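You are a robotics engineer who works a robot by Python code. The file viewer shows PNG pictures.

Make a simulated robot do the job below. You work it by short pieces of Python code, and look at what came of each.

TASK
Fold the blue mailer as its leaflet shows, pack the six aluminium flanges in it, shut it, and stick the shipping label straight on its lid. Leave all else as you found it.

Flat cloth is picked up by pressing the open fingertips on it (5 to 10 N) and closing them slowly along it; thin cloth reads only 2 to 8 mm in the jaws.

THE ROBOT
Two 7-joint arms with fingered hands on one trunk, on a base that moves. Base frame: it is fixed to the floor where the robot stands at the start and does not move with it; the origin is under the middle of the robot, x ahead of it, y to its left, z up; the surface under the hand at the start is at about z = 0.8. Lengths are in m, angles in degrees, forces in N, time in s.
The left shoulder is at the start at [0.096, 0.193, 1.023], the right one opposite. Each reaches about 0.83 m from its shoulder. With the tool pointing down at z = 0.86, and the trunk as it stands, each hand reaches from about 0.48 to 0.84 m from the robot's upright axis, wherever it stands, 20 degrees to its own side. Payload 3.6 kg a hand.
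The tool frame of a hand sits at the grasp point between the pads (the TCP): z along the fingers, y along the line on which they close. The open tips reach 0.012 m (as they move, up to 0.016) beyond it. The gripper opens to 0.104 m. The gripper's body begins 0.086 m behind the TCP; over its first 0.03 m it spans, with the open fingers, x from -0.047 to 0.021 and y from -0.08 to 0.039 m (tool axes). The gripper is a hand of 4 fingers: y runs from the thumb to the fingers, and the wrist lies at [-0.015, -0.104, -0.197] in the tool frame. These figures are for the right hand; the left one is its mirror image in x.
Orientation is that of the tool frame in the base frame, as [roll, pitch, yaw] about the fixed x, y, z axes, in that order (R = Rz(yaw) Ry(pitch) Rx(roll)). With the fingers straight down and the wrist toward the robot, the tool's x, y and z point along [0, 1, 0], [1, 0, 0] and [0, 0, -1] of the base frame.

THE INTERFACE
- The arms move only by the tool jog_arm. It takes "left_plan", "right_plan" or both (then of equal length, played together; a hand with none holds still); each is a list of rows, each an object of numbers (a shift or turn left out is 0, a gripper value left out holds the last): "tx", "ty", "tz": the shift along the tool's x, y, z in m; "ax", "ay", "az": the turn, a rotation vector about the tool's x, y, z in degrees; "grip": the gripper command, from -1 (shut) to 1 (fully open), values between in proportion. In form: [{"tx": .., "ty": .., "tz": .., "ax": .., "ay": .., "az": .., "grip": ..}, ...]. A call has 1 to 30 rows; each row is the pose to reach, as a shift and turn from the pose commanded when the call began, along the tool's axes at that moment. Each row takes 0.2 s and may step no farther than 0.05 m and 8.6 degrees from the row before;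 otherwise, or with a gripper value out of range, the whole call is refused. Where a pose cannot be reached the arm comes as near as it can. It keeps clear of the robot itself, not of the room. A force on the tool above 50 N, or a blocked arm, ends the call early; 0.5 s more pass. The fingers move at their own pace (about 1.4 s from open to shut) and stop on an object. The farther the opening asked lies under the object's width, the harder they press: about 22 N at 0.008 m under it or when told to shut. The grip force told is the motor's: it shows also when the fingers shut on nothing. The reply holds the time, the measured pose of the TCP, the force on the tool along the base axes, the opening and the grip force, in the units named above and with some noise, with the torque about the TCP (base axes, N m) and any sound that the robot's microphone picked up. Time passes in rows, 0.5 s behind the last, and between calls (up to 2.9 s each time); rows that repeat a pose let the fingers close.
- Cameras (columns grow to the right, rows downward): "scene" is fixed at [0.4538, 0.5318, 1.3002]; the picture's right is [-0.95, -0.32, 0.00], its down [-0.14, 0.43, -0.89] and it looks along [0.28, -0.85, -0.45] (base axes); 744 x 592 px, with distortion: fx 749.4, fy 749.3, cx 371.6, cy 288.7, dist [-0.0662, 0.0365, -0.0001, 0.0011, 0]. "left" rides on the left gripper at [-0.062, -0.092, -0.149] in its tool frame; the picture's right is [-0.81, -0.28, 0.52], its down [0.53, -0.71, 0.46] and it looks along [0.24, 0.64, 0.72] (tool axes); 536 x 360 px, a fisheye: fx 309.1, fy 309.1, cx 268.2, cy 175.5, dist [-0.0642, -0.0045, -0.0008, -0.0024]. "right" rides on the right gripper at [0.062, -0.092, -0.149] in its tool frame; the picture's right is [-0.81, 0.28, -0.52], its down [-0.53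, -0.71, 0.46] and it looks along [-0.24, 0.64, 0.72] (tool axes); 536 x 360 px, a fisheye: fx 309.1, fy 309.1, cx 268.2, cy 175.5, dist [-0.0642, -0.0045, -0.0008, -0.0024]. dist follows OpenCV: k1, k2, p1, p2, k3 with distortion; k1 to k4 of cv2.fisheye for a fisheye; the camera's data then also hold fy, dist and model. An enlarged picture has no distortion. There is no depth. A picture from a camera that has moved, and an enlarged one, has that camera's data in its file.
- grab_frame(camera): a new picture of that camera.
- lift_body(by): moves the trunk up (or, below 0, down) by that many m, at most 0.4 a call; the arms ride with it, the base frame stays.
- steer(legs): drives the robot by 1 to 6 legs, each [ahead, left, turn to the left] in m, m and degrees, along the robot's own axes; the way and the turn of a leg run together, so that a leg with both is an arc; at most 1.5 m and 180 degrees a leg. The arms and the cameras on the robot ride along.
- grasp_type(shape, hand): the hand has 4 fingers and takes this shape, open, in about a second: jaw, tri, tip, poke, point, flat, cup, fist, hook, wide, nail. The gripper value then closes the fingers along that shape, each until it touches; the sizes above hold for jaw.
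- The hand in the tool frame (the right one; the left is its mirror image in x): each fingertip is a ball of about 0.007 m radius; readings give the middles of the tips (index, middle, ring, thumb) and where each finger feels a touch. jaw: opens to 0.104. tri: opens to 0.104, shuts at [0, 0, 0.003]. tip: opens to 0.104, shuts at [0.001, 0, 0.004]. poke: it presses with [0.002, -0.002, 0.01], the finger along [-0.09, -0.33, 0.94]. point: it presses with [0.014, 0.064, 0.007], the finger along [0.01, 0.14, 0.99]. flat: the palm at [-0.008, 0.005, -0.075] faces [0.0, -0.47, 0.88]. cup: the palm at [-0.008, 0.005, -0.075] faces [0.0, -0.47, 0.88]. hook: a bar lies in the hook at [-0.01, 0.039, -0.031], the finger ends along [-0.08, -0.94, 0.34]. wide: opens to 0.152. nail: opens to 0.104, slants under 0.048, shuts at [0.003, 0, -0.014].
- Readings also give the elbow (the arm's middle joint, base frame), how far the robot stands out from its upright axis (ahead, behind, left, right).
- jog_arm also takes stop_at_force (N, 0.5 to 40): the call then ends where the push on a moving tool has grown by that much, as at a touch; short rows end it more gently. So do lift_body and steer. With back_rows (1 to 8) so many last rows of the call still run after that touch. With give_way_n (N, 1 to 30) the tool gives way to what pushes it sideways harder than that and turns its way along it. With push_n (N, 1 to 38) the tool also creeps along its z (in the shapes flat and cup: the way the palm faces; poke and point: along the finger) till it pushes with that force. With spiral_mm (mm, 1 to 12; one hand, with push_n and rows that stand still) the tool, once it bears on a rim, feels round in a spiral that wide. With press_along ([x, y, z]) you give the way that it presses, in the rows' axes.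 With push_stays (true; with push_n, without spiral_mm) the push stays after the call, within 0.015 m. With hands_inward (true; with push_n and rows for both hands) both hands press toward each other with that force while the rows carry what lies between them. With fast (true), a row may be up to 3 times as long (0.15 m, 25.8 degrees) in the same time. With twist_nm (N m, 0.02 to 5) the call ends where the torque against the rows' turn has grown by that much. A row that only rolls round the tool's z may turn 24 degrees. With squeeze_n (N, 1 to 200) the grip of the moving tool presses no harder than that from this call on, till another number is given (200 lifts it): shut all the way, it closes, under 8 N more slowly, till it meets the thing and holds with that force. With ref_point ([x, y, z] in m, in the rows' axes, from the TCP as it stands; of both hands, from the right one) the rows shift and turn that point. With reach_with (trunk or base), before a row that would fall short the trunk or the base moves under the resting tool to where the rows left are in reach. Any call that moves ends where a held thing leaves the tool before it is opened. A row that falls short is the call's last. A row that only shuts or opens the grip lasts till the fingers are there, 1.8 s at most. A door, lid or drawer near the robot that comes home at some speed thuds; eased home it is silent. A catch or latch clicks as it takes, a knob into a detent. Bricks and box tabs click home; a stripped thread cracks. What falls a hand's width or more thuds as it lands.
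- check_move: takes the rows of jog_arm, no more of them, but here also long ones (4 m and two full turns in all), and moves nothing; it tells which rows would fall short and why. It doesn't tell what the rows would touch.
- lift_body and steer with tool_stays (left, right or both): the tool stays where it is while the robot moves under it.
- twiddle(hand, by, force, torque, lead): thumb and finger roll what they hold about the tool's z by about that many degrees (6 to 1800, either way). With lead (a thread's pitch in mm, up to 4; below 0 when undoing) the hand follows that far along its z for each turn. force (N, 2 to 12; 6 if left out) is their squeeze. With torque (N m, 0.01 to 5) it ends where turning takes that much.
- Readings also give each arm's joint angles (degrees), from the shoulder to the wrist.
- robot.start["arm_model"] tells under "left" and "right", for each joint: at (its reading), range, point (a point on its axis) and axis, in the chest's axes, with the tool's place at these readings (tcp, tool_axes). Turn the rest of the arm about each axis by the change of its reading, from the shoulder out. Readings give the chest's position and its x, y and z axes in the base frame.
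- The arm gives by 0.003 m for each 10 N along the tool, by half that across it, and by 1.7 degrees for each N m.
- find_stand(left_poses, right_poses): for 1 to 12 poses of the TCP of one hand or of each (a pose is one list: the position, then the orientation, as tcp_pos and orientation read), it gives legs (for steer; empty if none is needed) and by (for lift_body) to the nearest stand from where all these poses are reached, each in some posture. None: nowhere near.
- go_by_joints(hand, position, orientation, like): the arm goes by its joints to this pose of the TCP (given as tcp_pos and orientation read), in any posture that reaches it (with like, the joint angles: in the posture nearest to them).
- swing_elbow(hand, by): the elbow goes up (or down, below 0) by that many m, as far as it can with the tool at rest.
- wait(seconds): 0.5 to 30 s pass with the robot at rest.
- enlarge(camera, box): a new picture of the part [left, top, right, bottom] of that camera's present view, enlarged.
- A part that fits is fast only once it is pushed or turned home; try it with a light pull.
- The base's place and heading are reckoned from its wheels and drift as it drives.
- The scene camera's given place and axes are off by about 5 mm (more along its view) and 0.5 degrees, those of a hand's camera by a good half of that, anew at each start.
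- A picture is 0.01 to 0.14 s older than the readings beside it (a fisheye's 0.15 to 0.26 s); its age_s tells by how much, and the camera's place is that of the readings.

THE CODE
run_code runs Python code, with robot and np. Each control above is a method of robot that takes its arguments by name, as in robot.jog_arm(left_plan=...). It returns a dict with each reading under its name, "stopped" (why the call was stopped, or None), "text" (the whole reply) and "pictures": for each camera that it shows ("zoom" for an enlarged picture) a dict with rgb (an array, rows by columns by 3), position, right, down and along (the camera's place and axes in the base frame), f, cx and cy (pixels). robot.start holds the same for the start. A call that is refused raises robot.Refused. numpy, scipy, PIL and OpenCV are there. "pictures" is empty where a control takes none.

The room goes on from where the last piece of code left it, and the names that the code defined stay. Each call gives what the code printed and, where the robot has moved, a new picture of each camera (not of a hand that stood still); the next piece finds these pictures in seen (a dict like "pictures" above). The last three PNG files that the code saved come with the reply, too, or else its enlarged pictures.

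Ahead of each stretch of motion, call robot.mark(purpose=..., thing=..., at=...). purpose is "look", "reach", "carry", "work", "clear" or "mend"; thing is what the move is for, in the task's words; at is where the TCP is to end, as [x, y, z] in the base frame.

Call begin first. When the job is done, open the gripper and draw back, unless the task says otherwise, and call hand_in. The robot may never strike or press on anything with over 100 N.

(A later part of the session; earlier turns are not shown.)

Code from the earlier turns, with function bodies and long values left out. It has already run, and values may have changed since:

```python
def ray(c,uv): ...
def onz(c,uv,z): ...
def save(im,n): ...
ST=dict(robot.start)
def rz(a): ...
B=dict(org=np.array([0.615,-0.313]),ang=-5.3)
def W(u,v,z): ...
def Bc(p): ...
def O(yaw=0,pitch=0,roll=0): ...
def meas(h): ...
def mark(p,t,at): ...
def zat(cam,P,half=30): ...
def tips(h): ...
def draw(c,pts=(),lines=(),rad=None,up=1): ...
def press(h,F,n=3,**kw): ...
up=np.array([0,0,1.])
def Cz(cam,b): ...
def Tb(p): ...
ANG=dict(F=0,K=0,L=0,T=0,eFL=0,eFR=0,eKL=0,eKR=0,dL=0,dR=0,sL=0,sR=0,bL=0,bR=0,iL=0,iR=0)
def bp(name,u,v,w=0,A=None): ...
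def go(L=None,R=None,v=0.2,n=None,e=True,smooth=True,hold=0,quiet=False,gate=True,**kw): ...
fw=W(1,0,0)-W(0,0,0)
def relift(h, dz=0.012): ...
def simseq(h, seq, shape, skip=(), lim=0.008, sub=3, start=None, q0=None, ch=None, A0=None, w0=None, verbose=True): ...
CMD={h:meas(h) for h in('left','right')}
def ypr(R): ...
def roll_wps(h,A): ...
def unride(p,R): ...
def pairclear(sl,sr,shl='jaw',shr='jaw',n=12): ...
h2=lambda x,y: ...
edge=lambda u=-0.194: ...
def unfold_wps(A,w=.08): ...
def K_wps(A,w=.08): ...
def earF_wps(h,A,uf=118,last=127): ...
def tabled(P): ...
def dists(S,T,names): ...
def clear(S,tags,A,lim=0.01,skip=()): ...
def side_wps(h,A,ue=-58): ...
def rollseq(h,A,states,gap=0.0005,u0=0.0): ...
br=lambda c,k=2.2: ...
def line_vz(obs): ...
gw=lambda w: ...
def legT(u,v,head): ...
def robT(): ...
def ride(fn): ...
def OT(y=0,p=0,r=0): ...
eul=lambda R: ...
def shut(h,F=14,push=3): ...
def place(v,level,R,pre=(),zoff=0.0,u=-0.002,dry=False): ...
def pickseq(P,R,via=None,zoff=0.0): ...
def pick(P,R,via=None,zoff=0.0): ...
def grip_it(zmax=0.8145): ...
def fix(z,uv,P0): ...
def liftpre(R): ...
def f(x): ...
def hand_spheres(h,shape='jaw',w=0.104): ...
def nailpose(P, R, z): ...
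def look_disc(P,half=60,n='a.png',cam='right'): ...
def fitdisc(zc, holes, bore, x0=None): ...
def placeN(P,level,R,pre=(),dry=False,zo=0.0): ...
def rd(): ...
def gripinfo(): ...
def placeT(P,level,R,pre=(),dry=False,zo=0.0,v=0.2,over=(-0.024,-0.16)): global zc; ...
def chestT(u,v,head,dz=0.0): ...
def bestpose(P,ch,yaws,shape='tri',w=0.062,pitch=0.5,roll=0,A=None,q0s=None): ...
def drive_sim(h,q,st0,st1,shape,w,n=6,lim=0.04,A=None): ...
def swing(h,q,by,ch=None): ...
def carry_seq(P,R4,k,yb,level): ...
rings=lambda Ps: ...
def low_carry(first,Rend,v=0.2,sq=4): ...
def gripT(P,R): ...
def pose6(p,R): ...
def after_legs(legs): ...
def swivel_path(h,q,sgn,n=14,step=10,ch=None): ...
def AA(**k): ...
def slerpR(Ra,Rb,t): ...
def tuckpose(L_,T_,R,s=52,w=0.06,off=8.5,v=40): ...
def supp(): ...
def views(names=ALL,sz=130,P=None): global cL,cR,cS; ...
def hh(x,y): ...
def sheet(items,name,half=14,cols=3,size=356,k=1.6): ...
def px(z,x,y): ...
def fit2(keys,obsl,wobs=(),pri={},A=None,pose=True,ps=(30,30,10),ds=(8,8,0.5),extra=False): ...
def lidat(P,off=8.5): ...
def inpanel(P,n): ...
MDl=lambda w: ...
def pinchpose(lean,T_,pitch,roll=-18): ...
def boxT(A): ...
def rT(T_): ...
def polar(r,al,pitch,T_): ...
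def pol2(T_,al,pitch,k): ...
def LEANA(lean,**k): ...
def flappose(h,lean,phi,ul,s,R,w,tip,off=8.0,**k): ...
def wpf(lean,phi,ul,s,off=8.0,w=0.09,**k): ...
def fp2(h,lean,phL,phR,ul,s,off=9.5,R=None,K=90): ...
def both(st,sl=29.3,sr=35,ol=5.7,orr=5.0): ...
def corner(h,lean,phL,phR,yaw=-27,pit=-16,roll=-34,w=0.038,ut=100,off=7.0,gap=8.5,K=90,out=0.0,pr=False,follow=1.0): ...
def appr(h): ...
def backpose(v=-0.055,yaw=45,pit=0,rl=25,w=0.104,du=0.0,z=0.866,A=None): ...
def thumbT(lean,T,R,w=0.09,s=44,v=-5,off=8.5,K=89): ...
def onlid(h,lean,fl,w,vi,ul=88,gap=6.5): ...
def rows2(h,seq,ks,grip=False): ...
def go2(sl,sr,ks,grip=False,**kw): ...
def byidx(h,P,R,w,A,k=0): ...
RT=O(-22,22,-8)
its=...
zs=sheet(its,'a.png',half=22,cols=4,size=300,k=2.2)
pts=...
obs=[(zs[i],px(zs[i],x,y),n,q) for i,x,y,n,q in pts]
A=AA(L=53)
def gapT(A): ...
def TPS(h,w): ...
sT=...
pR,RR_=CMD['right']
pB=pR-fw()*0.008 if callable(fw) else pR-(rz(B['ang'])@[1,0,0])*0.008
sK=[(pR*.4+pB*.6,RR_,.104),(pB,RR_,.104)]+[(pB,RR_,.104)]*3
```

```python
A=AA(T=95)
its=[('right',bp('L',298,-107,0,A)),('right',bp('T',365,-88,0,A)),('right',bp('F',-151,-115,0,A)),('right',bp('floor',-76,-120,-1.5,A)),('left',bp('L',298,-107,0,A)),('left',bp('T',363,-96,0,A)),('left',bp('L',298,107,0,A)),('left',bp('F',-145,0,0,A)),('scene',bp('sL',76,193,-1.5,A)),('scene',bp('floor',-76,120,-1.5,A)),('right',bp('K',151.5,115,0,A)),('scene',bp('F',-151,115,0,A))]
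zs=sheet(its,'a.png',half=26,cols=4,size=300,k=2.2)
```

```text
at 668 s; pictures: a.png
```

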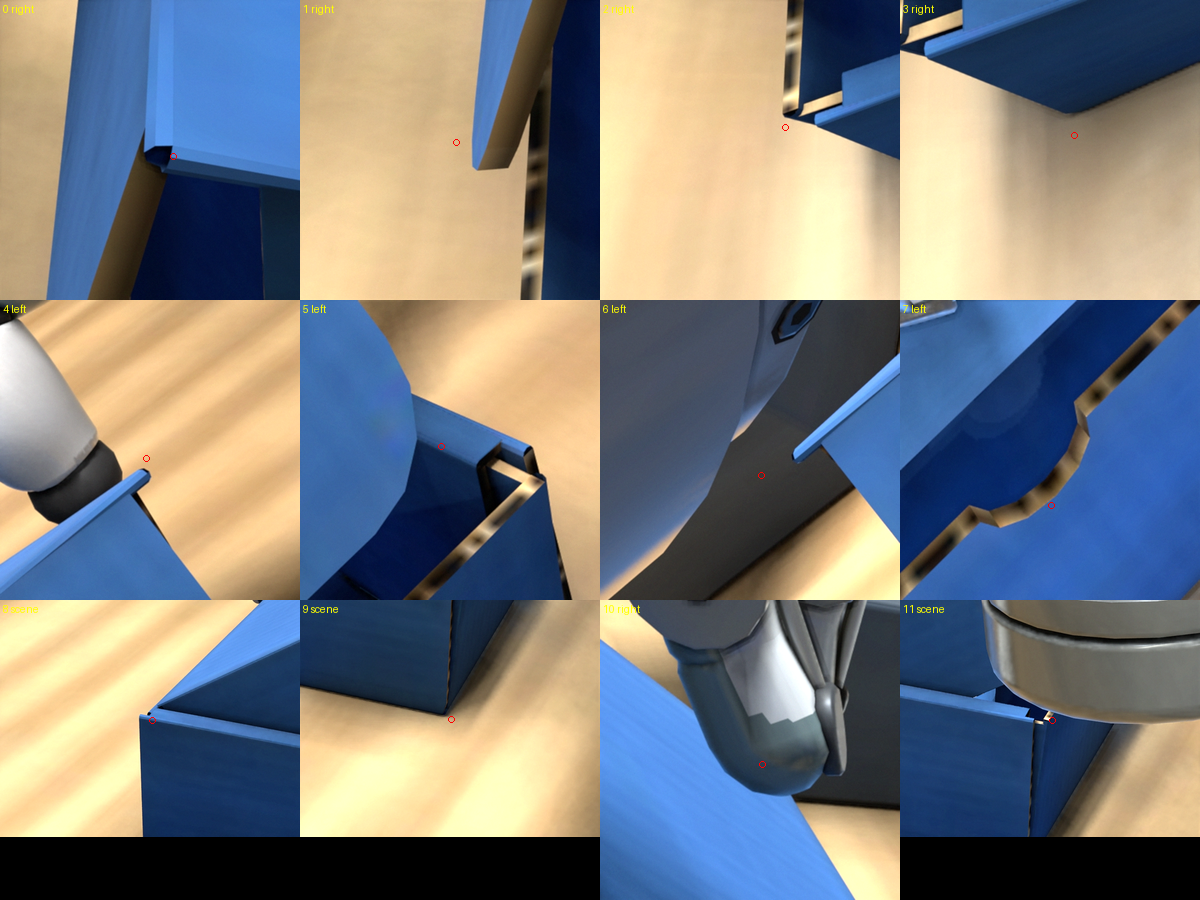

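```python
pts=[(0,160,155,'L',(298,-107,0)),(1,493,168,'T',(352.7,-100,0)),(2,791,112,'F',(-151,-115,0)),(3,1070,112,'floor',(-76,-120,-1.5)),(4,145,474,'L',(298,-107,0)),(5,411,386,'T',(342.8,-102,-1.5)),(5,405,492,'T',(361.2,-94.4,-1.5)),(5,334,572,'T',(368.8,-76,-1.5)),(5,541,480,'F',(-151,-115,0)),(6,796,457,'L',(298,107,0)),(7,1081,408,'F',(-151,-11,0)),(7,972,511,'F',(-151,11,0)),(8,140,715,'sL',(76,193,-1.5)),(9,446,714,'floor',(-76,120,-1.5))]
obs=[(zs[i],px(zs[i],x,y),n,q) for i,x,y,n,q in pts]
A=AA(T=95); fit2(['K','L','T','F','ext','kz'],obs,A=A,pri={'K':(90,3),'ext':(2.4,1.),'kz':(-1,1.),'F':(85.5,1.5)},ds=(1.5,1.5,0.2),ps=(6,6,2)); print(' lean',round(A['L']+A['K']-90,1)); ANG.update(A)
print('gap',gapT(A),'right index',inpanel(tips('right')[0],'K'),'left thumb',inpanel(tips('left')[3],'T'),'cmd',inpanel(CMD['left'][0]+CMD['left'][1]@TPS('left',.09)[1],'T'))
for l,T in[(57,98),(57,102),(60,102),(63,102),(66,102),(68,102)]: print(l,T,gapT(AA(L=l+90-ANG['K'],T=T)))
```

```text
{'K': 89.4, 'L': 57.9, 'T': 97.3, 'F': 87.7, 'ext': 2.3, 'kz': -1.0} pose [ 0.6936 -0.3685] -4.85 moved [ 3.   0.1 -1.4] soff [-0.006  -0.0024  0.0008] extra [0. 0.] res mm [1.8 1.5 0.7 2.9 2.1 6.9 4.  4.5 1.7 3.  3.6 3.6 1.9 3.6]
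 lean 57.3
gap (np.float64(-2.0), np.float64(16.8)) right index [140.1 -56.4  -8.7] left thumb [338.3  -7.1 -10.2] cmd [339.4  -7.1  -7.7]
57 98 (np.float64(-1.1), np.float64(17.0))
57 102 (np.float64(3.3), np.float64(14.8))
60 102 (np.float64(2.4), np.float64(6.9))
63 102 (np.float64(1.9), np.float64(-1.0))
66 102 (np.float64(1.8), np.float64(-9.0))
68 102 (np.float64(2.0), np.float64(-14.3))
at 668 s; pictures: none, as the robot has not moved
```

```python
nv=rz(B['ang'])@np.array([0,1.,0])
def onv(z,uv,v): 
    o=z['position']; d=ray(z,uv); P0=W(0,v,0); return Bc(o+d*((P0-o)@nv)/(d@nv))
print('cam',Bc(zs[0]['position']).round(3),Bc(zs[4]['position']).round(3))
for nm,i,x,y,v in[('crease',0,160,155,-.107),('tuck vertex outer',1,477,169,-.100),('tuck vertex inner',1,509,167,-.100),('tuck v alt',1,477,169,-.102),('F corner',2,791,112,-.115),('F inner',2,799,108,-.115),('floor',3,1070,112,-.120)]:
    print(nm,(onv(zs[i],px(zs[i],x,y),v)*1000).round(1))
for nm,i,x,y,v in[('crease R',4,145,474,-.107),('crease L',6,796,457,.107),('F corner',5,541,480,-.115),('notch',7,1081,408,-.011),('t1',5,411,386,-.102),('t3',5,405,492,-.0944),('t5',5,334,572,-.076)]:
    print('L',nm,(onv(zs[i],px(zs[i],x,y),v)*1000).round(1))
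print(Bc(bp('T',368.8,0,-1.5)),Bc(bp('L',298,0,0)),Bc(bp('F',-151,0,0)))
```

```text
cam [-0.028 -0.164  1.016] [-0.18  -0.011  1.054]
crease [ -48.1 -107.   958.3]
tuck vertex outer [ -74.1 -100.   908.5]
tuck vertex inner [ -71.6 -100.   907.2]
tuck v alt [ -72.7 -102.   911.9]
F corner [ -79.2 -115.   877.1]
F inner [ -77.7 -115.   877.8]
floor [ -73.5 -120.   812.8]
L crease R [ -47.2 -107.   957.5]
L crease L [-44.6 107.  952.2]
L F corner [ -78.8 -115.   878.1]
L notch [-194.1  -11.  1078.8]
L t1 [ -71.9 -102.   908.7]
L t3 [-72.1 -94.4 890.4]
L t5 [-73.5 -76.  889.7]
[-0.0802  0.      0.8925] [-0.0484 -0.      0.9557] [-0.079  -0.      0.8757]
at 668 s; pictures: none, as the robot has not moved
```

```python
sT=[thumbT(l,T,RT,s=41.4,v=-7,off=7.7,K=89.4) for l,T in[(57.8,101.5),(59.3,105)]]
print(ypr(RT),ypr(CMD['left'][1]))
mark('work','tuck flap of the blue mailer',sT[-1][0])
r=go2(sT+sT[-1:],None,[2,2,1])
ANG.update(sT[-1][3]); A=ANG
its=[('right',bp('L',298,-107,0,A)),('right',bp('T',352,-100,0,A)),('right',bp('F',-151,-115,0,A)),('left',bp('T',363,-96,0,A)),('left',bp('F',-151,0,0,A)),('scene',bp('F',-151,115,0,A))]
zs=sheet(its,'a.png',half=26,cols=3,size=356,k=2.2); print(r['text'][:0],ST['right_contact_force'],ST['right_fingertips'][0])
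```

```text
[-20.3317  22.      -8.    ] [-20.3317  22.      -8.    ]
L uvz [-26.1 -22.9 937.1] ypr [-20.2  21.9  -8.3] F [-3.4  0.8  1.7] w 0.0909 gf 0.1 q [112, 14, -90, 106, 24, -68, 86] elb [-0.19  0.37  1.08]
  t | 669.8 | left_touch: [-, -, -, [0.0016, -0.0486, 0.005]] | right_touch: [[0.0123, 0.0499, -0.0016], -, -, -] | left joints allow a turn about the tool's z of: [50.0, -130.0]
 [4.9, 0.6, 1.8] [0.0082, 0.055, 0.0042]
at 670 s; pictures: scene, left, a.png
```

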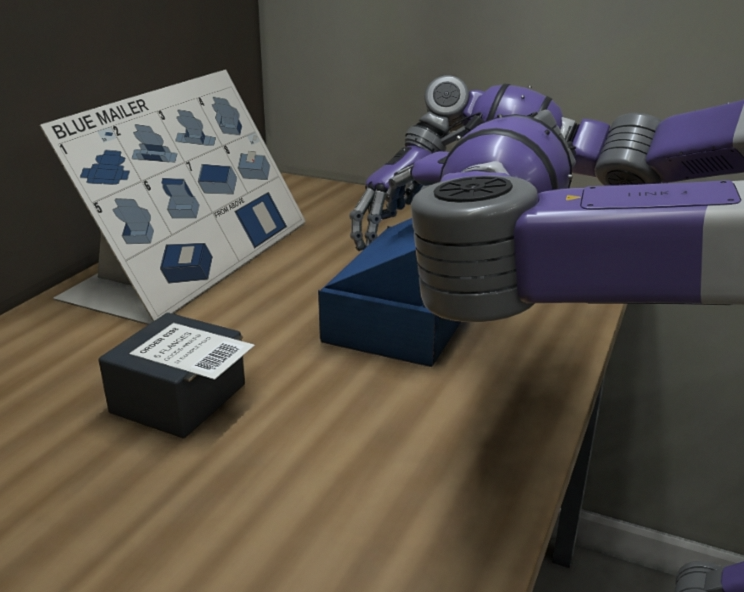

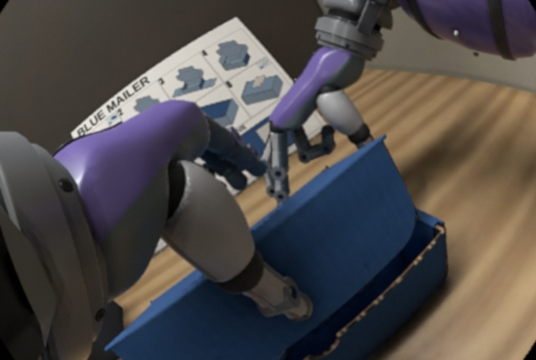

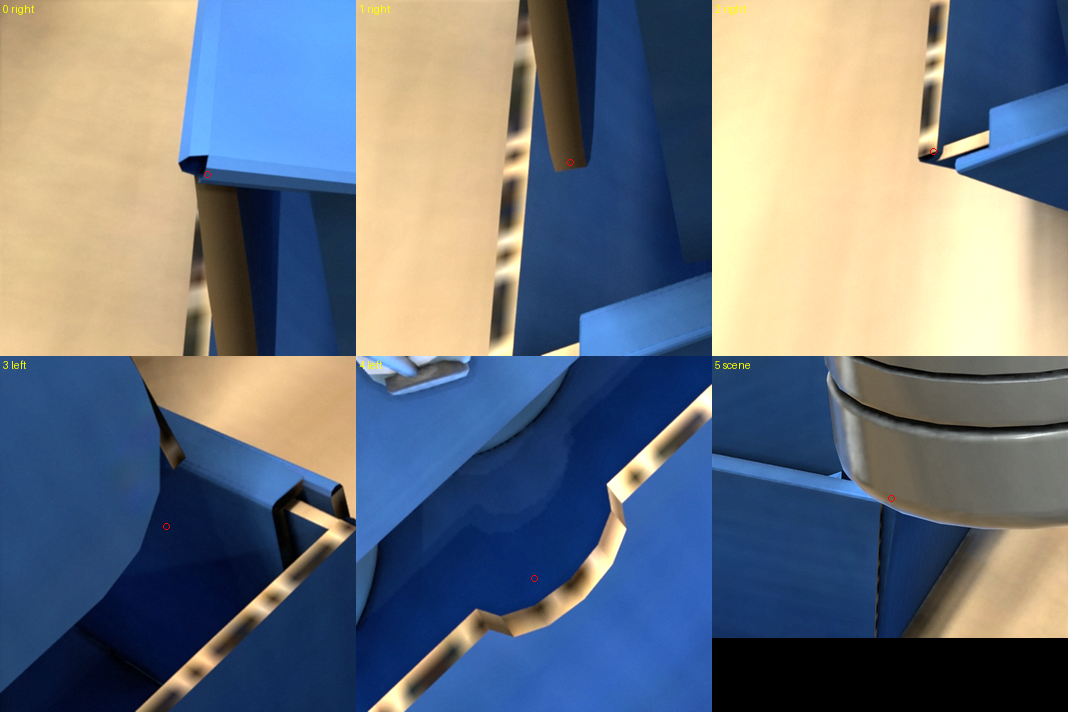

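```python
sT=[thumbT(l,T,RT,s=41.4,v=-7,off=7.7,K=89.4) for l,T in[(62.5,105),(66,104),(69,103)]]
simseq('left',sT,'jaw',lim=0.012)
mark('work','tuck flap of the blue mailer',sT[-1][0])
r=go2(sT+sT[-1:],None,[2,2,2,1])
ANG.update(sT[-1][3]); views()
```

```text
left ikerr 0.0000 [110, 13, -92, 105, 20, -68, 87] {'thumb/T': (-1, 0.3), 'thumb/L': (10, 3.0), 'thumb/F': (7, 3.0)}
L uvz [-31.9 -22.  912.2] ypr [-20.2  22.   -8.3] F [-2.9 -0.   0.8] w 0.0901 gf 0.0 q [110, 14, -93, 106, 21, -68, 88] elb [-0.19  0.37  1.07]
  t | 672.1 | left_touch: [-, -, -, [0.003, -0.0466, 0.005]] | right_touch: [[0.0124, 0.0476, 0.0026], -, -, -] | left joints allow a turn about the tool's z of: [150.0, -120.0]
at 672 s; pictures: scene, left, a.png, b.png, c.png
```

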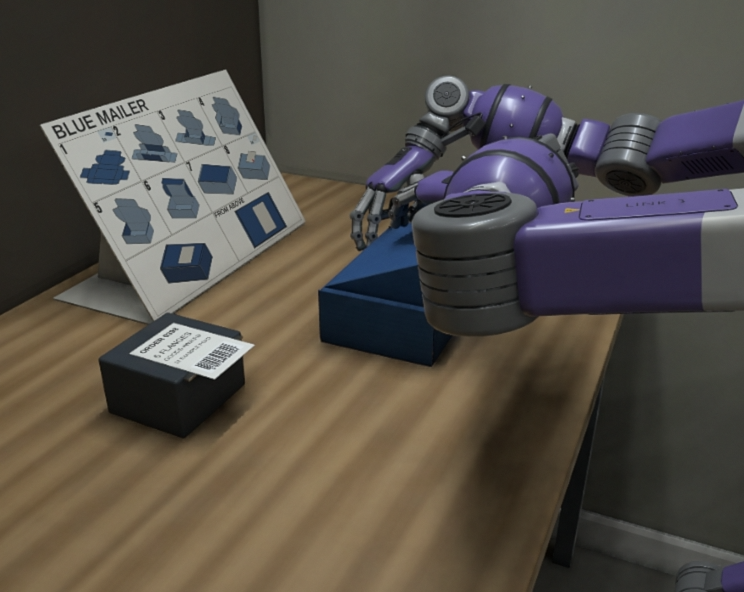

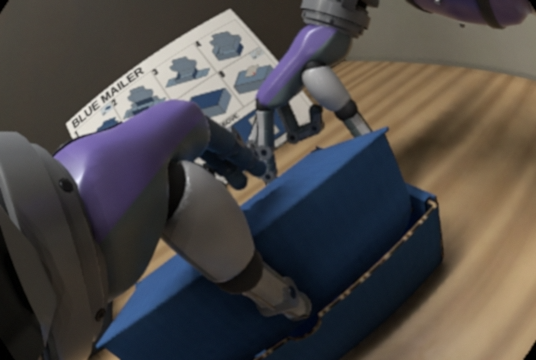

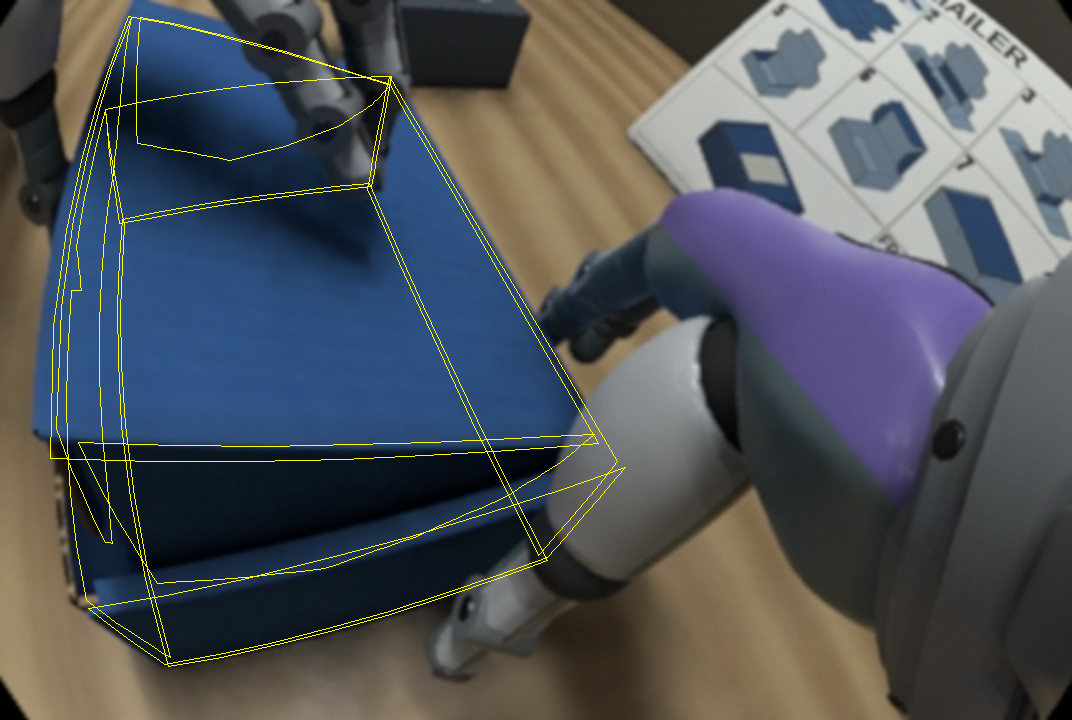

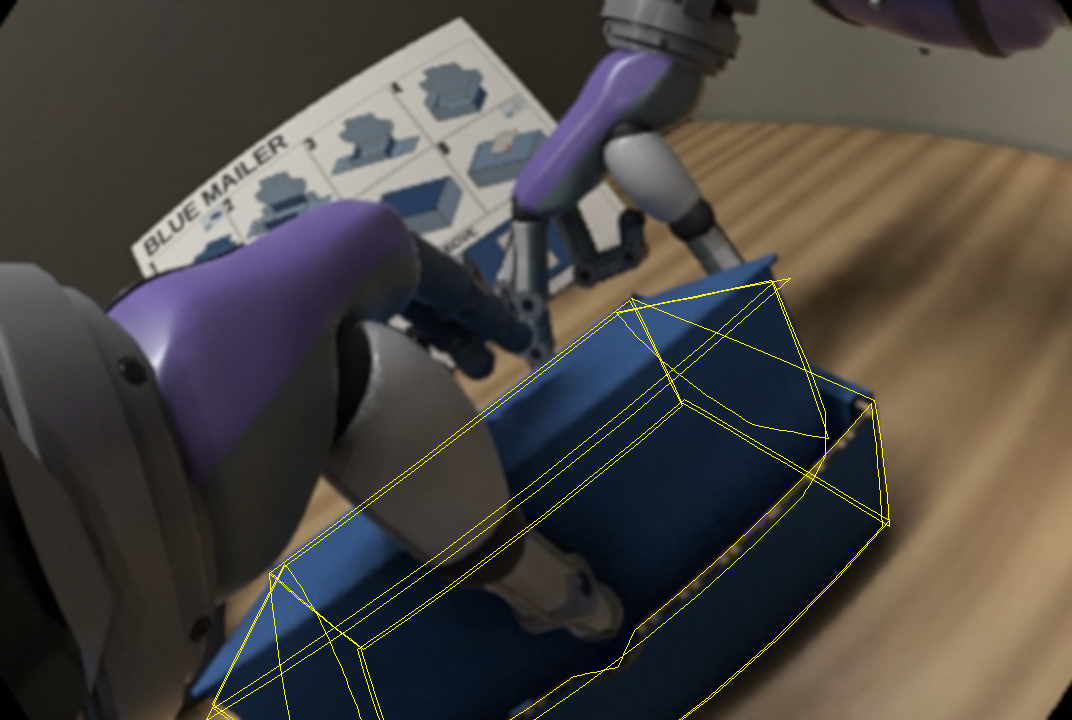

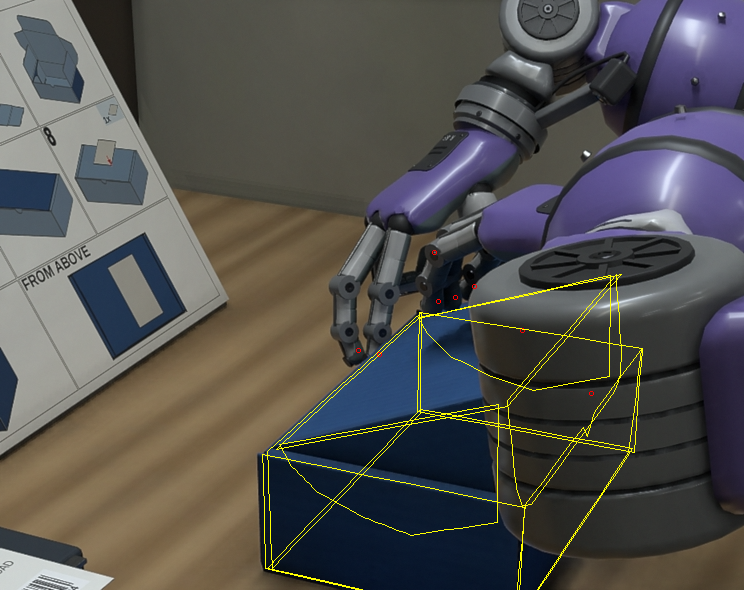

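```python
print(ST['left_fingertips'],ST['right_fingertips'],ST['right_contact_force'],ST['left_finger_force'],ST['right_finger_force'])
A=AA(L=66.2,T=105)
its=[('right',bp('L',298,-107,0,A)),('right',bp('T',352,-100,0,A)),('right',bp('F',-151,-115,0,A)),('left',bp('L',298,-107,0,A)),('left',bp('T',363,-96,0,A)),('left',bp('F',-151,0,0,A))]
zs=sheet(its,'a.png',half=26,cols=3,size=356,k=2.2)
```

```text
[[-0.0055, 0.0522, 0.0034], [0.0115, 0.052, 0.0039], [0.0268, 0.0523, -0.0002], [-0.0001, -0.0521, 0.0031]] [[0.0087, 0.0519, 0.0053], [-0.0087, 0.0595, 0.0032], [-0.0243, -0.0071, -0.055], [-0.0001, -0.0591, 0.0019]] [3.6, 0.0, 0.2] 0.0 0.0
at 672 s; pictures: a.png
```

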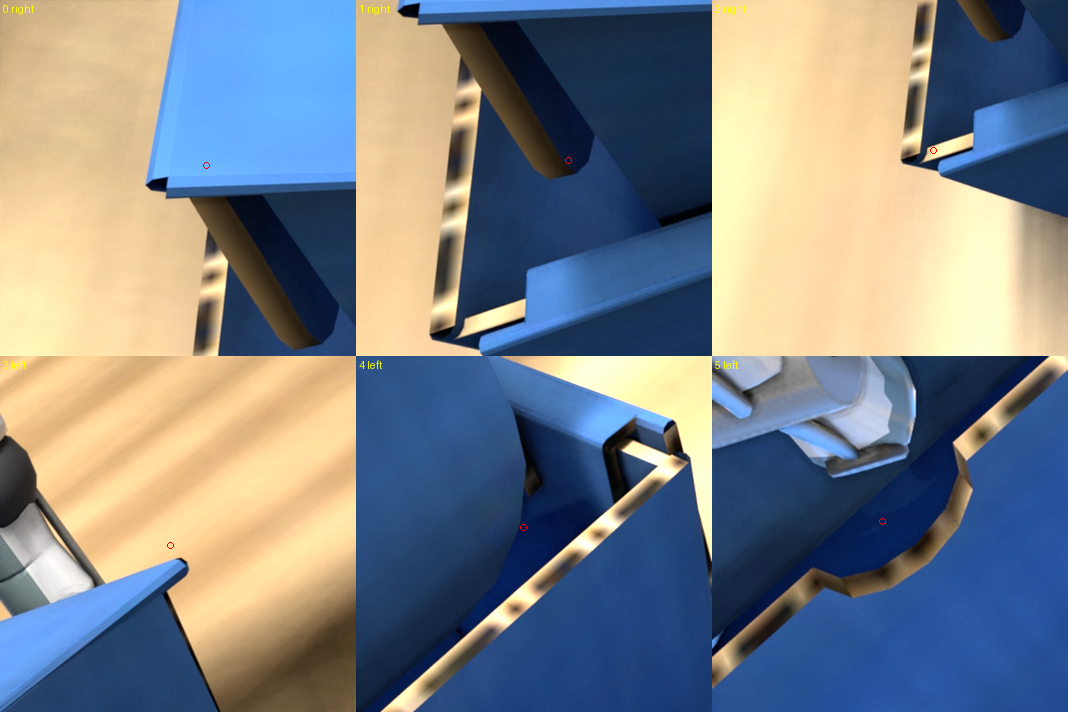

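```python
for nm,i,x,y,v in[('crease',0,160,185,-.107),('tuck vertex outer',1,553,178,-.100),('F corner',2,911,159,-.115),('L crease',3,181,566,-.107),('L F',4,682,459,-.115)]:
    print(nm,(onv(zs[i],px(zs[i],x,y),v)*1000).round(1))
pts=[(0,160,185,'L',(298,-107,0)),(1,563,174,'T',(352.7,-100,0)),(2,911,159,'F',(-151,-115,0)),(3,181,566,'L',(298,-107,0)),(4,682,459,'F',(-151,-115,0)),(5,958,446,'F',(-151,-11,0)),(5,813,572,'F',(-151,11,0))]
obs=[(zs[i],px(zs[i],x,y),n,q) for i,x,y,n,q in pts]
A=AA(L=66.2,T=105); fit2(['K','L','T','F'],obs,A=A,pri={'K':(90,2),'F':(86,1.5)},ps=(4,2,1)); print(' lean',round(A['L']+A['K']-90,1)); ANG.update(A)
print('gap',gapT(A),'left thumb',inpanel(tips('left')[3],'T'),Bc(tips('left')[3]).round(4),'fingers',[inpanel(t,'L') for t in tips('left')[:3]])
```

```text
crease [ -62.4 -107.   935.1]
tuck vertex outer [ -70.5 -100.   879.3]
F corner [ -81.9 -115.   875.4]
L crease [ -59.4 -107.   933.8]
L F [ -79.1 -115.   874.4]
{'K': 90.8, 'L': 65.6, 'T': 105.6, 'F': 86.9} pose [ 0.6949 -0.3699] -5.68 moved [ 1.3 -1.4 -0.8] soff [-0.006  -0.0024  0.0008] extra [0. 0.] res mm [1.  0.2 1.4 1.6 1.  1.2 1.2]
 lean 66.4
gap (np.float64(5.2), np.float64(-11.0)) left thumb [344.9  -6.1  -9.8] [-0.0777 -0.0061  0.8899] fingers [array([228.9, -43.2, -24.1]), array([221.9, -27.7, -24.1]), array([218.2, -12.7, -27.7])]
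at 672 s; pictures: none, as the robot has not moved
```

```python
from scipy.optimize import brentq
y0,p0,r0=ypr(CMD['left'][1]); th0=CMD['left'][0]+CMD['left'][1]@TPS('left',.09)[1]
fing=np.array(ST['left_fingertips'][:3]); A0=dict(ANG)
def land(pt):
    R=O(y0,pt,r0); p=th0-R@TPS('left',.09)[1]; return p,R,[inpanel(p+R@f,'L') for f in fing]
pt=brentq(lambda a:max(x[2] for x in land(a)[2])+7.0,0,22); p1,R1,ff=land(pt); print(pt,ff)
k=int(np.argmax([x[2] for x in ff])); ul=ff[k][0]; vv=ff[k][1]
def shutp(lean,pt,w,gap=6.5):
    A=AA(L=lean+90-ANG['K'],T=float(np.interp(lean,[66,72,90],[104,99,90]))); R=O(y0,pt,r0*0.5 if lean>75 else r0); f=fing[k]+[0,(w-.09)/2,0]
    return (bp('L',ul,vv,-gap,A)-R@f,R,w,A)
sS=[(p1,R1,.09,A0),shutp(70,9.5,.096),shutp(77,5,.1),shutp(84,2,.1),shutp(88.5,0,.1)]
for x in sS: print(Bc(x[0]).round(3),'thumb',Bc(x[0]+x[1]@TPS('left',x[2])[1]).round(3),[((np.linalg.inv(boxT(x[3])['L'])@np.r_[x[0]+x[1]@(f+[0,(x[2]-.09)/2,0]),1])[2]*1000).round(1) for f in fing])
simseq('left',sS,'jaw',lim=0.012)
pR,RR_=CMD['right']; fwv=rz(B['ang'])@np.array([1.,0,0])
sK=[(pR,RR_,.104),(pR+fwv*.004,RR_,.104),(pR+fwv*.014+up*.002,RR_,.104),(pR+fwv*.018+up*.006,RR_,.104),(pR+fwv*.02+up*.008,RR_,.104)]
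print(pairclear(sS,sK,'jaw','tri'))
```

```text
10.248521602091351 [array([213.7, -46.6,  -7.2]), array([207.2, -30.9,  -7. ]), array([203.2, -16. , -10.8])]
[-0.028 -0.024  0.901] thumb [-0.077 -0.007  0.889] [np.float64(-7.2), np.float64(-7.0), np.float64(-10.8)]
[-0.033 -0.023  0.898] thumb [-0.085 -0.005  0.885] [np.float64(-7.2), np.float64(-6.5), np.float64(-10.1)]
[-0.038 -0.022  0.894] thumb [-0.092 -0.003  0.886] [np.float64(-6.9), np.float64(-6.5), np.float64(-10.6)]
[-0.04  -0.022  0.89 ] thumb [-0.094 -0.003  0.885] [np.float64(-7.6), np.float64(-6.5), np.float64(-10.1)]
[-0.04  -0.022  0.888] thumb [-0.095 -0.003  0.885] [np.float64(-8.0), np.float64(-6.5), np.float64(-9.7)]
left ikerr 0.0000 [114, 6, -90, 91, 50, -71, 72] {'thumb/F': (4, 1.7), 'thumb/L': (4, 1.0), 'thumb/T': (-1, 0.3), 'index/L': (-2, 2.3), 'middle/L': (-3, 2.3), 'ring/L': (1, 1.7)}
[53, 52, 53, 54, 55, 57, 63, 67, 69, 71, 72, 73]
at 672 s; pictures: none, as the robot has not moved
```

```python
sS=[(p1,R1,.09,A0),shutp(70,8,.096),shutp(77,3,.1),shutp(84,0,.1),shutp(88.5,-2,.1)]
mark('work','lid of the blue mailer',sS[-1][0])
r=go2(sS+sS[-1:],sK+sK[-1:],[3,2,2,2,2,1],grip=True)
ANG.update(sS[-1][3]); views(P=W(0,0,0.87),sz=110)
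```

```text
L uvz [-38.6 -22.5 893.1] ypr [-19.2  -1.1  -3.7] F [ 1.6 -0.3  5.3] w 0.1017 gf 0.0 q [115, 6, -90, 89, 52, -72, 71] elb [-0.19  0.32  1.1 ]
R uvz [  71.6 -103.9  872.5] ypr [48.5  2.8 15.9] F [0.3 0.4 0.6] w 0.1031 gf 0.1 q [93, 30, -31, 47, 81, -84, -43] elb [-0.24 -0.21  1.02]
  t | 675.0 | left_touch: [-, [0.0152, 0.062, 0.0111], -, -] | left joints allow a turn about the tool's z of: [100.0, -70.0] | right joints allow a turn about the tool's z of: [130.0, -10.0]
at 675 s; pictures: scene, right, left, a.png, b.png, c.png
```

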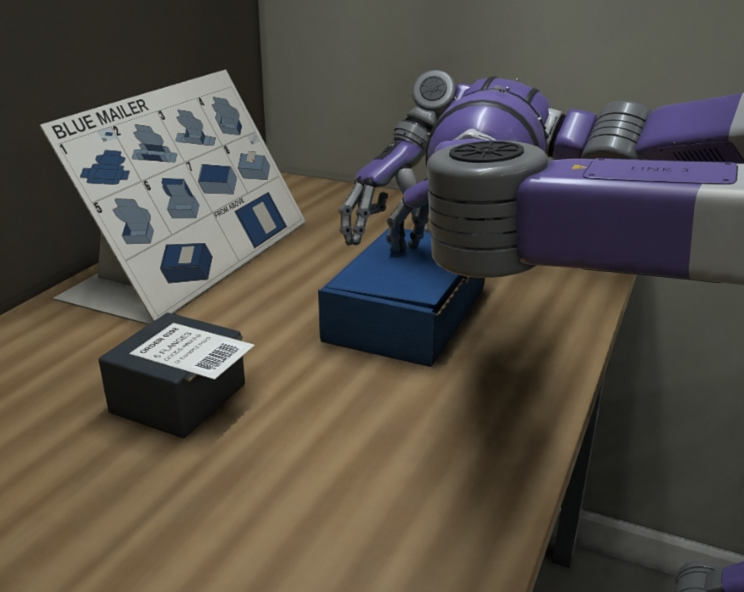

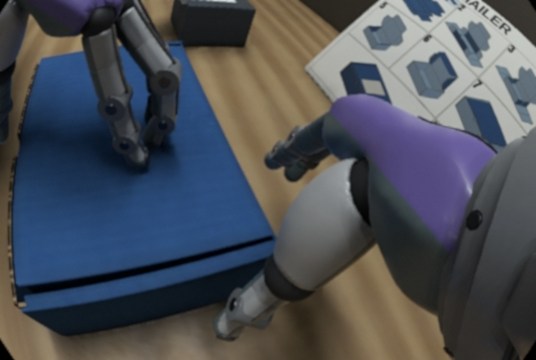

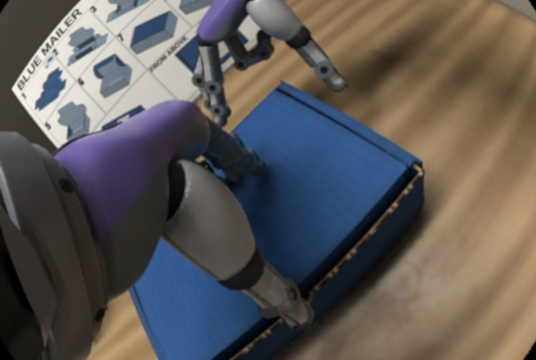

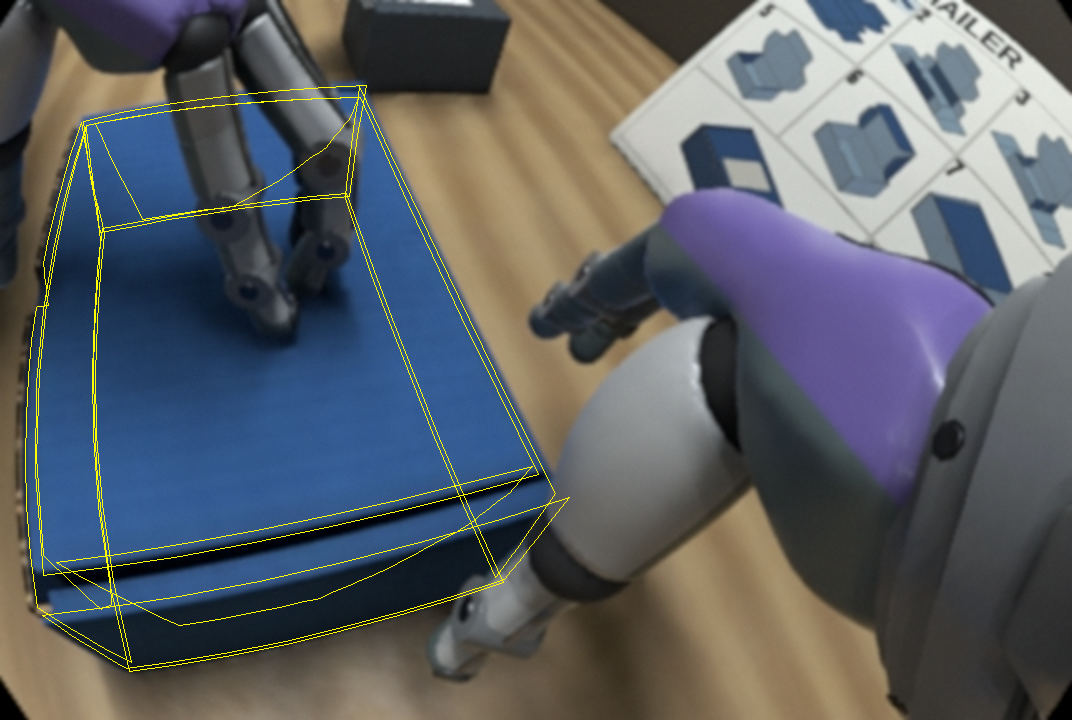

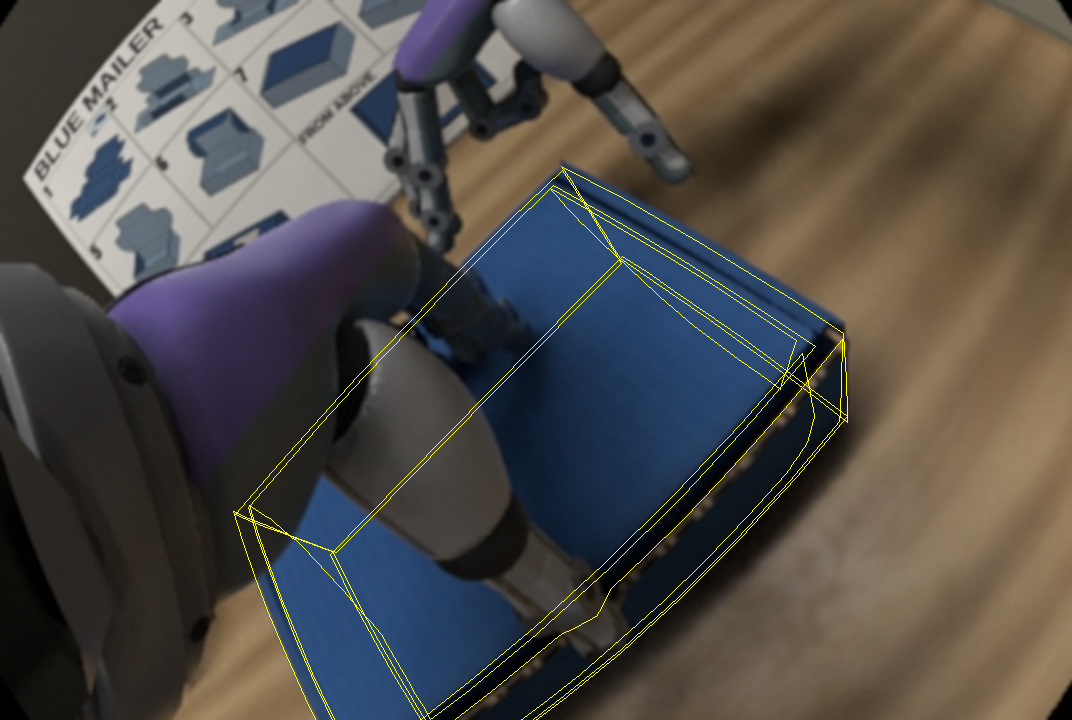

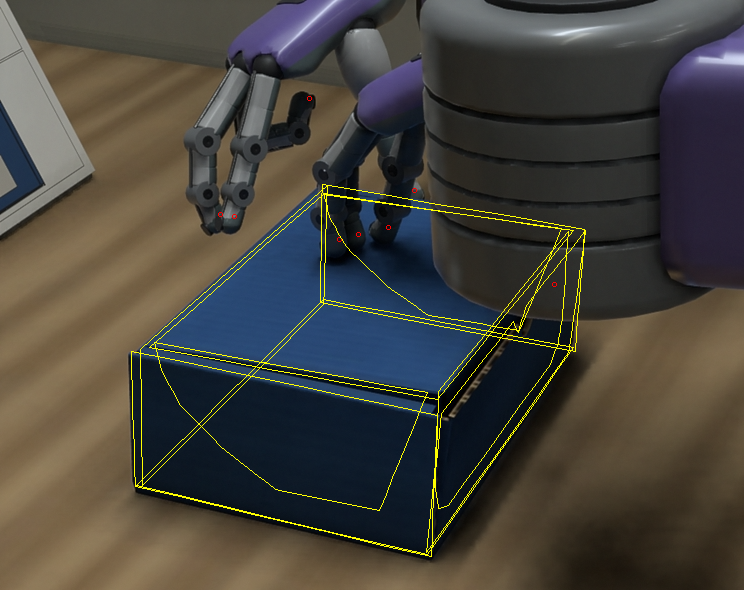

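```python
mark('work','lid of the blue mailer',meas('left')[0]-up*0.004)
r=press('left',13,n=8); print(r['text'][-600:])
z=zat('scene',W(-0.02,0.08,0.86),60); save(br(z,1.8),'a.png')
zr=zat('right',W(-0.07,-0.105,0.878),40); save(draw(zr,[],[],up=1),'b.png')
```

```text
L uvz [-39.3 -21.9 889. ] ypr [-19.2  -0.1  -3.5] F [-1.9  0.2 13.2] w 0.0967 gf 0.0 q [115, 6, -90, 90, 50, -72, 72] elb [-0.19  0.32  1.09]
  t | 677.0 | left_mean force: [0.68, 0.17, 10.13] | left_touch: [-, [0.0157, 0.0575, 0.0103], -, -] | right_mean force: [0.01, -0.1, 0.12] | left joints allow a turn about the tool's z of: [100.0, -70.0]
force: 0.1
right_shape: tri
right_fingertips: [[0.0091, 0.0586, 0.003], [-0.0087, 0.0595, 0.0032], [-0.0243, -0.0071, -0.055], [-0.0001, -0.0591, 0.0019]]
right_joint angles: [92.9, 29.9, -30.8, 46.6, 80.9, -83.8, -42.8]
right_elbow: [0.437, -0.5538, 1.021]
left joints allow a turn about the tool's z of: [100.0, -70.0]
trunk travel left (down, up): [-0.361, 0.175]
robot x, y, heading: [0.134, -0.1908, -5.6]
stands out: [0.715, 0.271, 0.26, 0.441]
chest position: [0.1947, -0.1946, 1.1402]
chest axes: [[0.8542, -0.0826, -0.5133], [0.096, 0.9954, -0.0003], [0.511, -0.049, 0.8582]]
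stops so far: 1
at 677 s; pictures: scene, left, a.png, b.png
```

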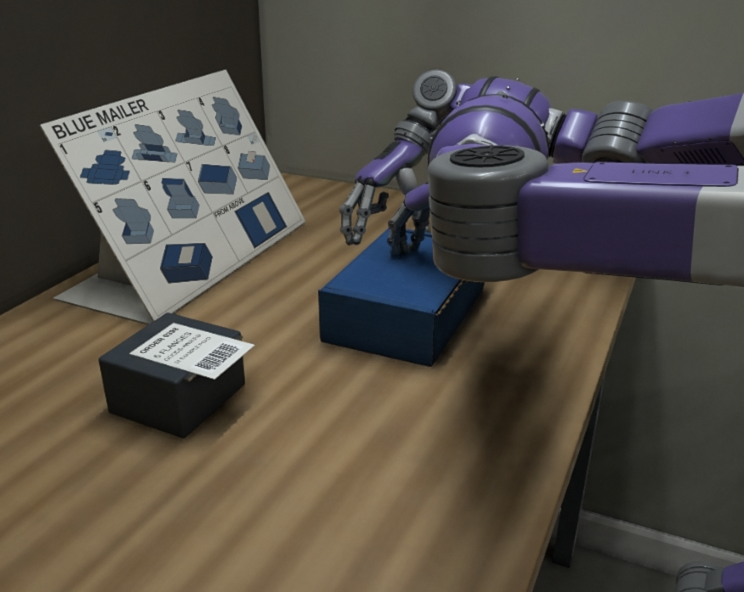

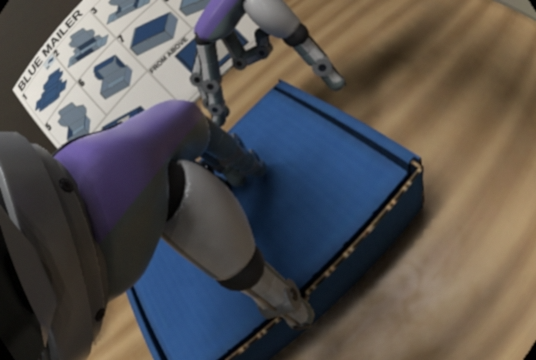

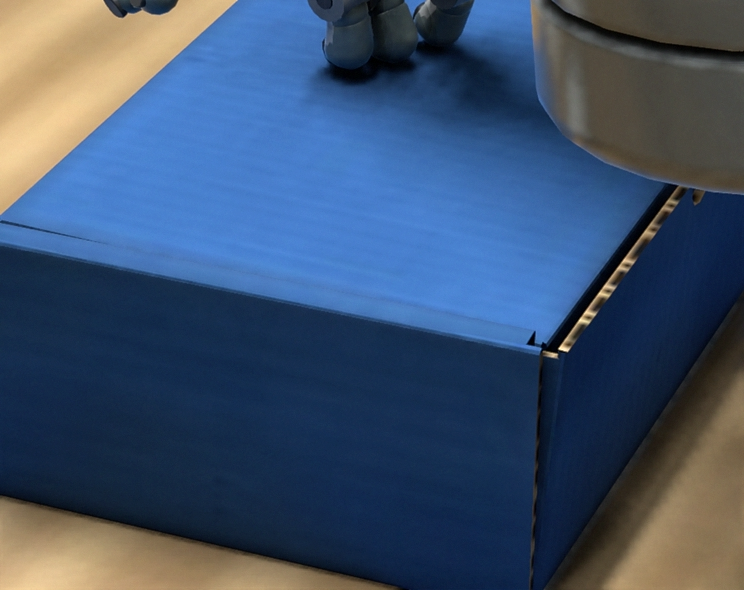

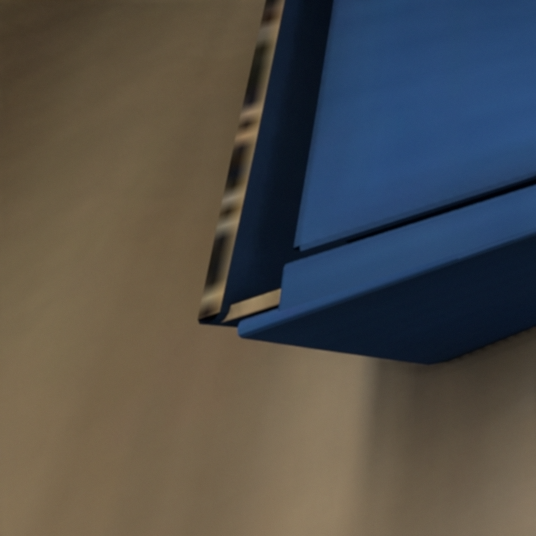

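```python
relift('left'); p,R=CMD['left']
mark('clear','lid of the blue mailer',p+up*0.016)
r=go(L=[(p+up*0.016,R,1.0)],v=0.025,hold=1)
z=zat('scene',W(-0.02,0.08,0.86),60); save(br(z,1.8),'a.png')
zr=zat('right',W(-0.07,-0.105,0.878),40); save(draw(zr,[],[],up=1),'b.png')
zD=Cz('scene',[90,300,270,445]); save(br(zD,1.3),'c.png')
```

```text
L uvz [-40.8 -21.5 897.3] ypr [-19.2  -1.9  -3.9] F [ 0.6 -0.7 -1.1] w 0.1008 gf 0.1 q [115, 6, -89, 89, 53, -73, 70] elb [-0.19  0.32  1.1 ]
  t | 678.6 | left joints allow a turn about the tool's z of: [100.0, -70.0]
at 679 s; pictures: scene, left, a.png, b.png, c.png
```

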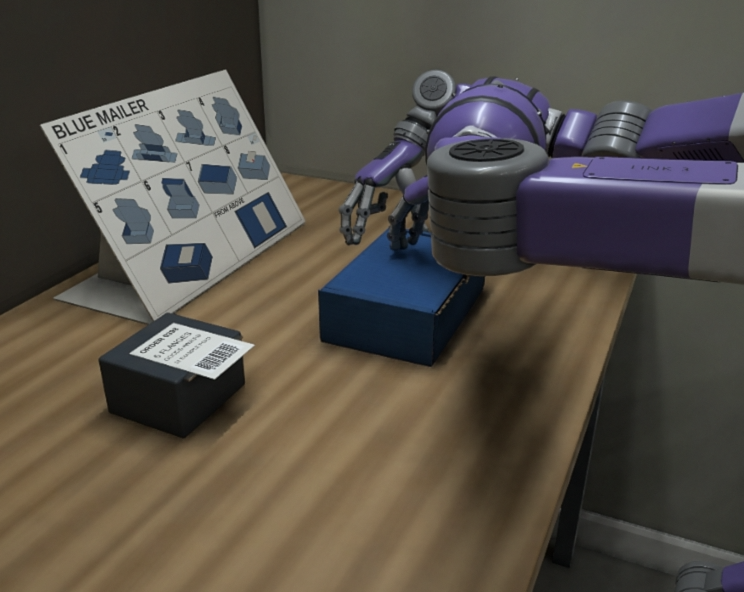

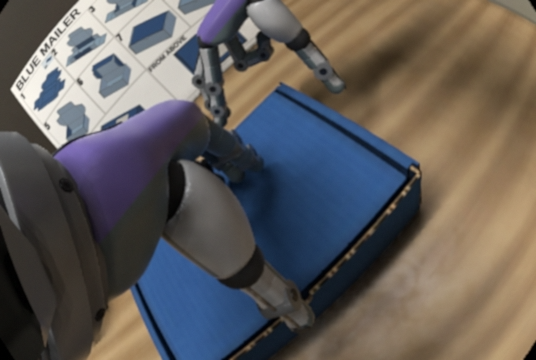

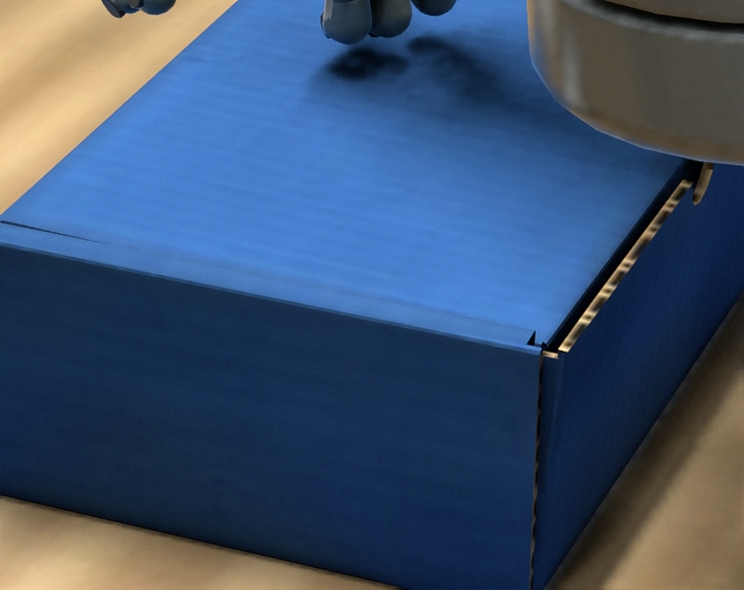

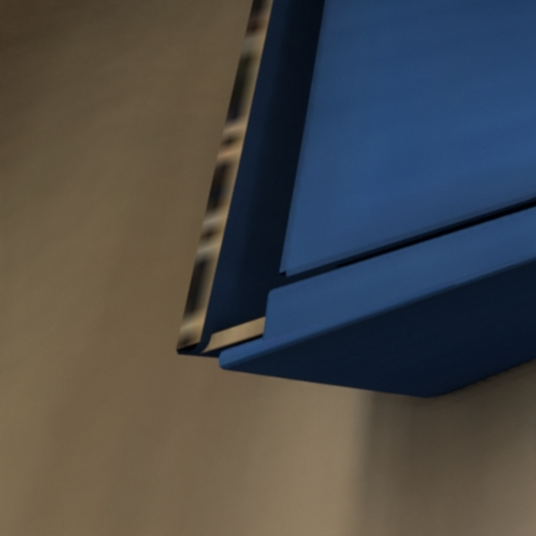

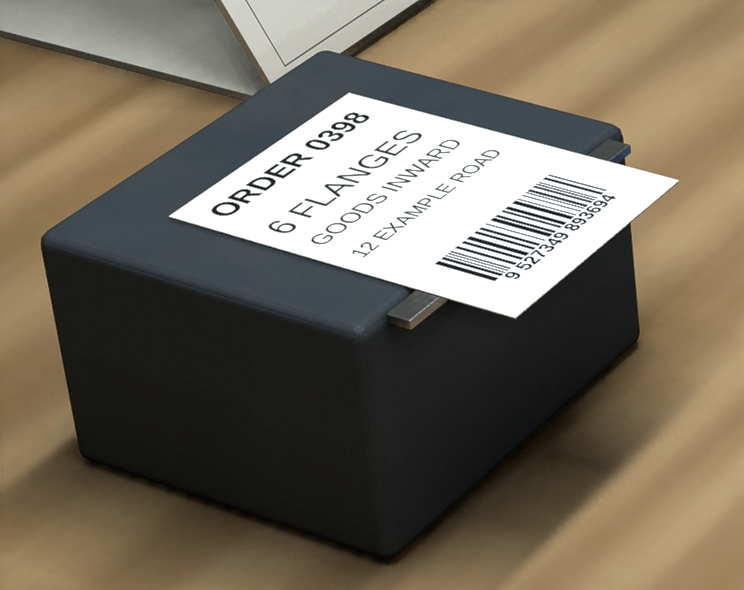

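```python
cs=[(169,217),(350,93),(679,180),(517,318)]
for z_ in(0.858,0.865,0.872):
    P=np.array([Tb(onz(zD,c,z_)) for c in cs]); print(z_,P[:,:2].round(4).tolist(),[round(1000*np.linalg.norm(P[i]-P[(i+1)%4]),1) for i in range(4)])
for nm,c in(('FL bottom',(390,562)),('FR bottom',(641,343)),('BL bottom',(82,458))): print(nm,Tb(onz(zD,c,0.80)).round(4))
for z_ in(0.86,0.865,0.87): print(z_,[Tb(onz(zD,c,z_)).round(4)[:2].tolist() for c in[(362,333),(42,240),(326,52),(622,130),(410,322),(630,147)]])
zz=Cz('scene',[140,180,300,300]); save(br(zz,1.0),'a.png')
zz2=Cz('right',[325,20,445,140]); save(draw(zz2,[],[],up=2),'b.png')
```

```text
0.858 [[0.2972, 0.2723], [0.2952, 0.1933], [0.1777, 0.1963], [0.1791, 0.275]] [np.float64(79.0), np.float64(117.5), np.float64(78.7), np.float64(118.2)]
0.865 [[0.2887, 0.2809], [0.2867, 0.2032], [0.1711, 0.2062], [0.1724, 0.2837]] [np.float64(77.7), np.float64(115.6), np.float64(77.5), np.float64(116.3)]
0.872 [[0.2802, 0.2896], [0.2782, 0.2131], [0.1644, 0.2161], [0.1657, 0.2923]] [np.float64(76.5), np.float64(113.8), np.float64(76.2), np.float64(114.5)]
FL bottom [0.1979 0.3152 0.8   ]
FR bottom [0.1931 0.1998 0.8   ]
BL bottom [0.3043 0.3123 0.8   ]
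0.86 [[0.2101, 0.3001], [0.3185, 0.2987], [0.3155, 0.1781], [0.2062, 0.1815], [0.2017, 0.2906], [0.1987, 0.189]]
0.865 [[0.2049, 0.306], [0.3122, 0.3046], [0.3092, 0.1854], [0.2012, 0.1888], [0.1967, 0.2966], [0.1937, 0.1962]]
0.87 [[0.1998, 0.3119], [0.3058, 0.3105], [0.3028, 0.1926], [0.1961, 0.196], [0.1917, 0.3027], [0.1887, 0.2033]]
at 679 s; pictures: a.png, b.png
```

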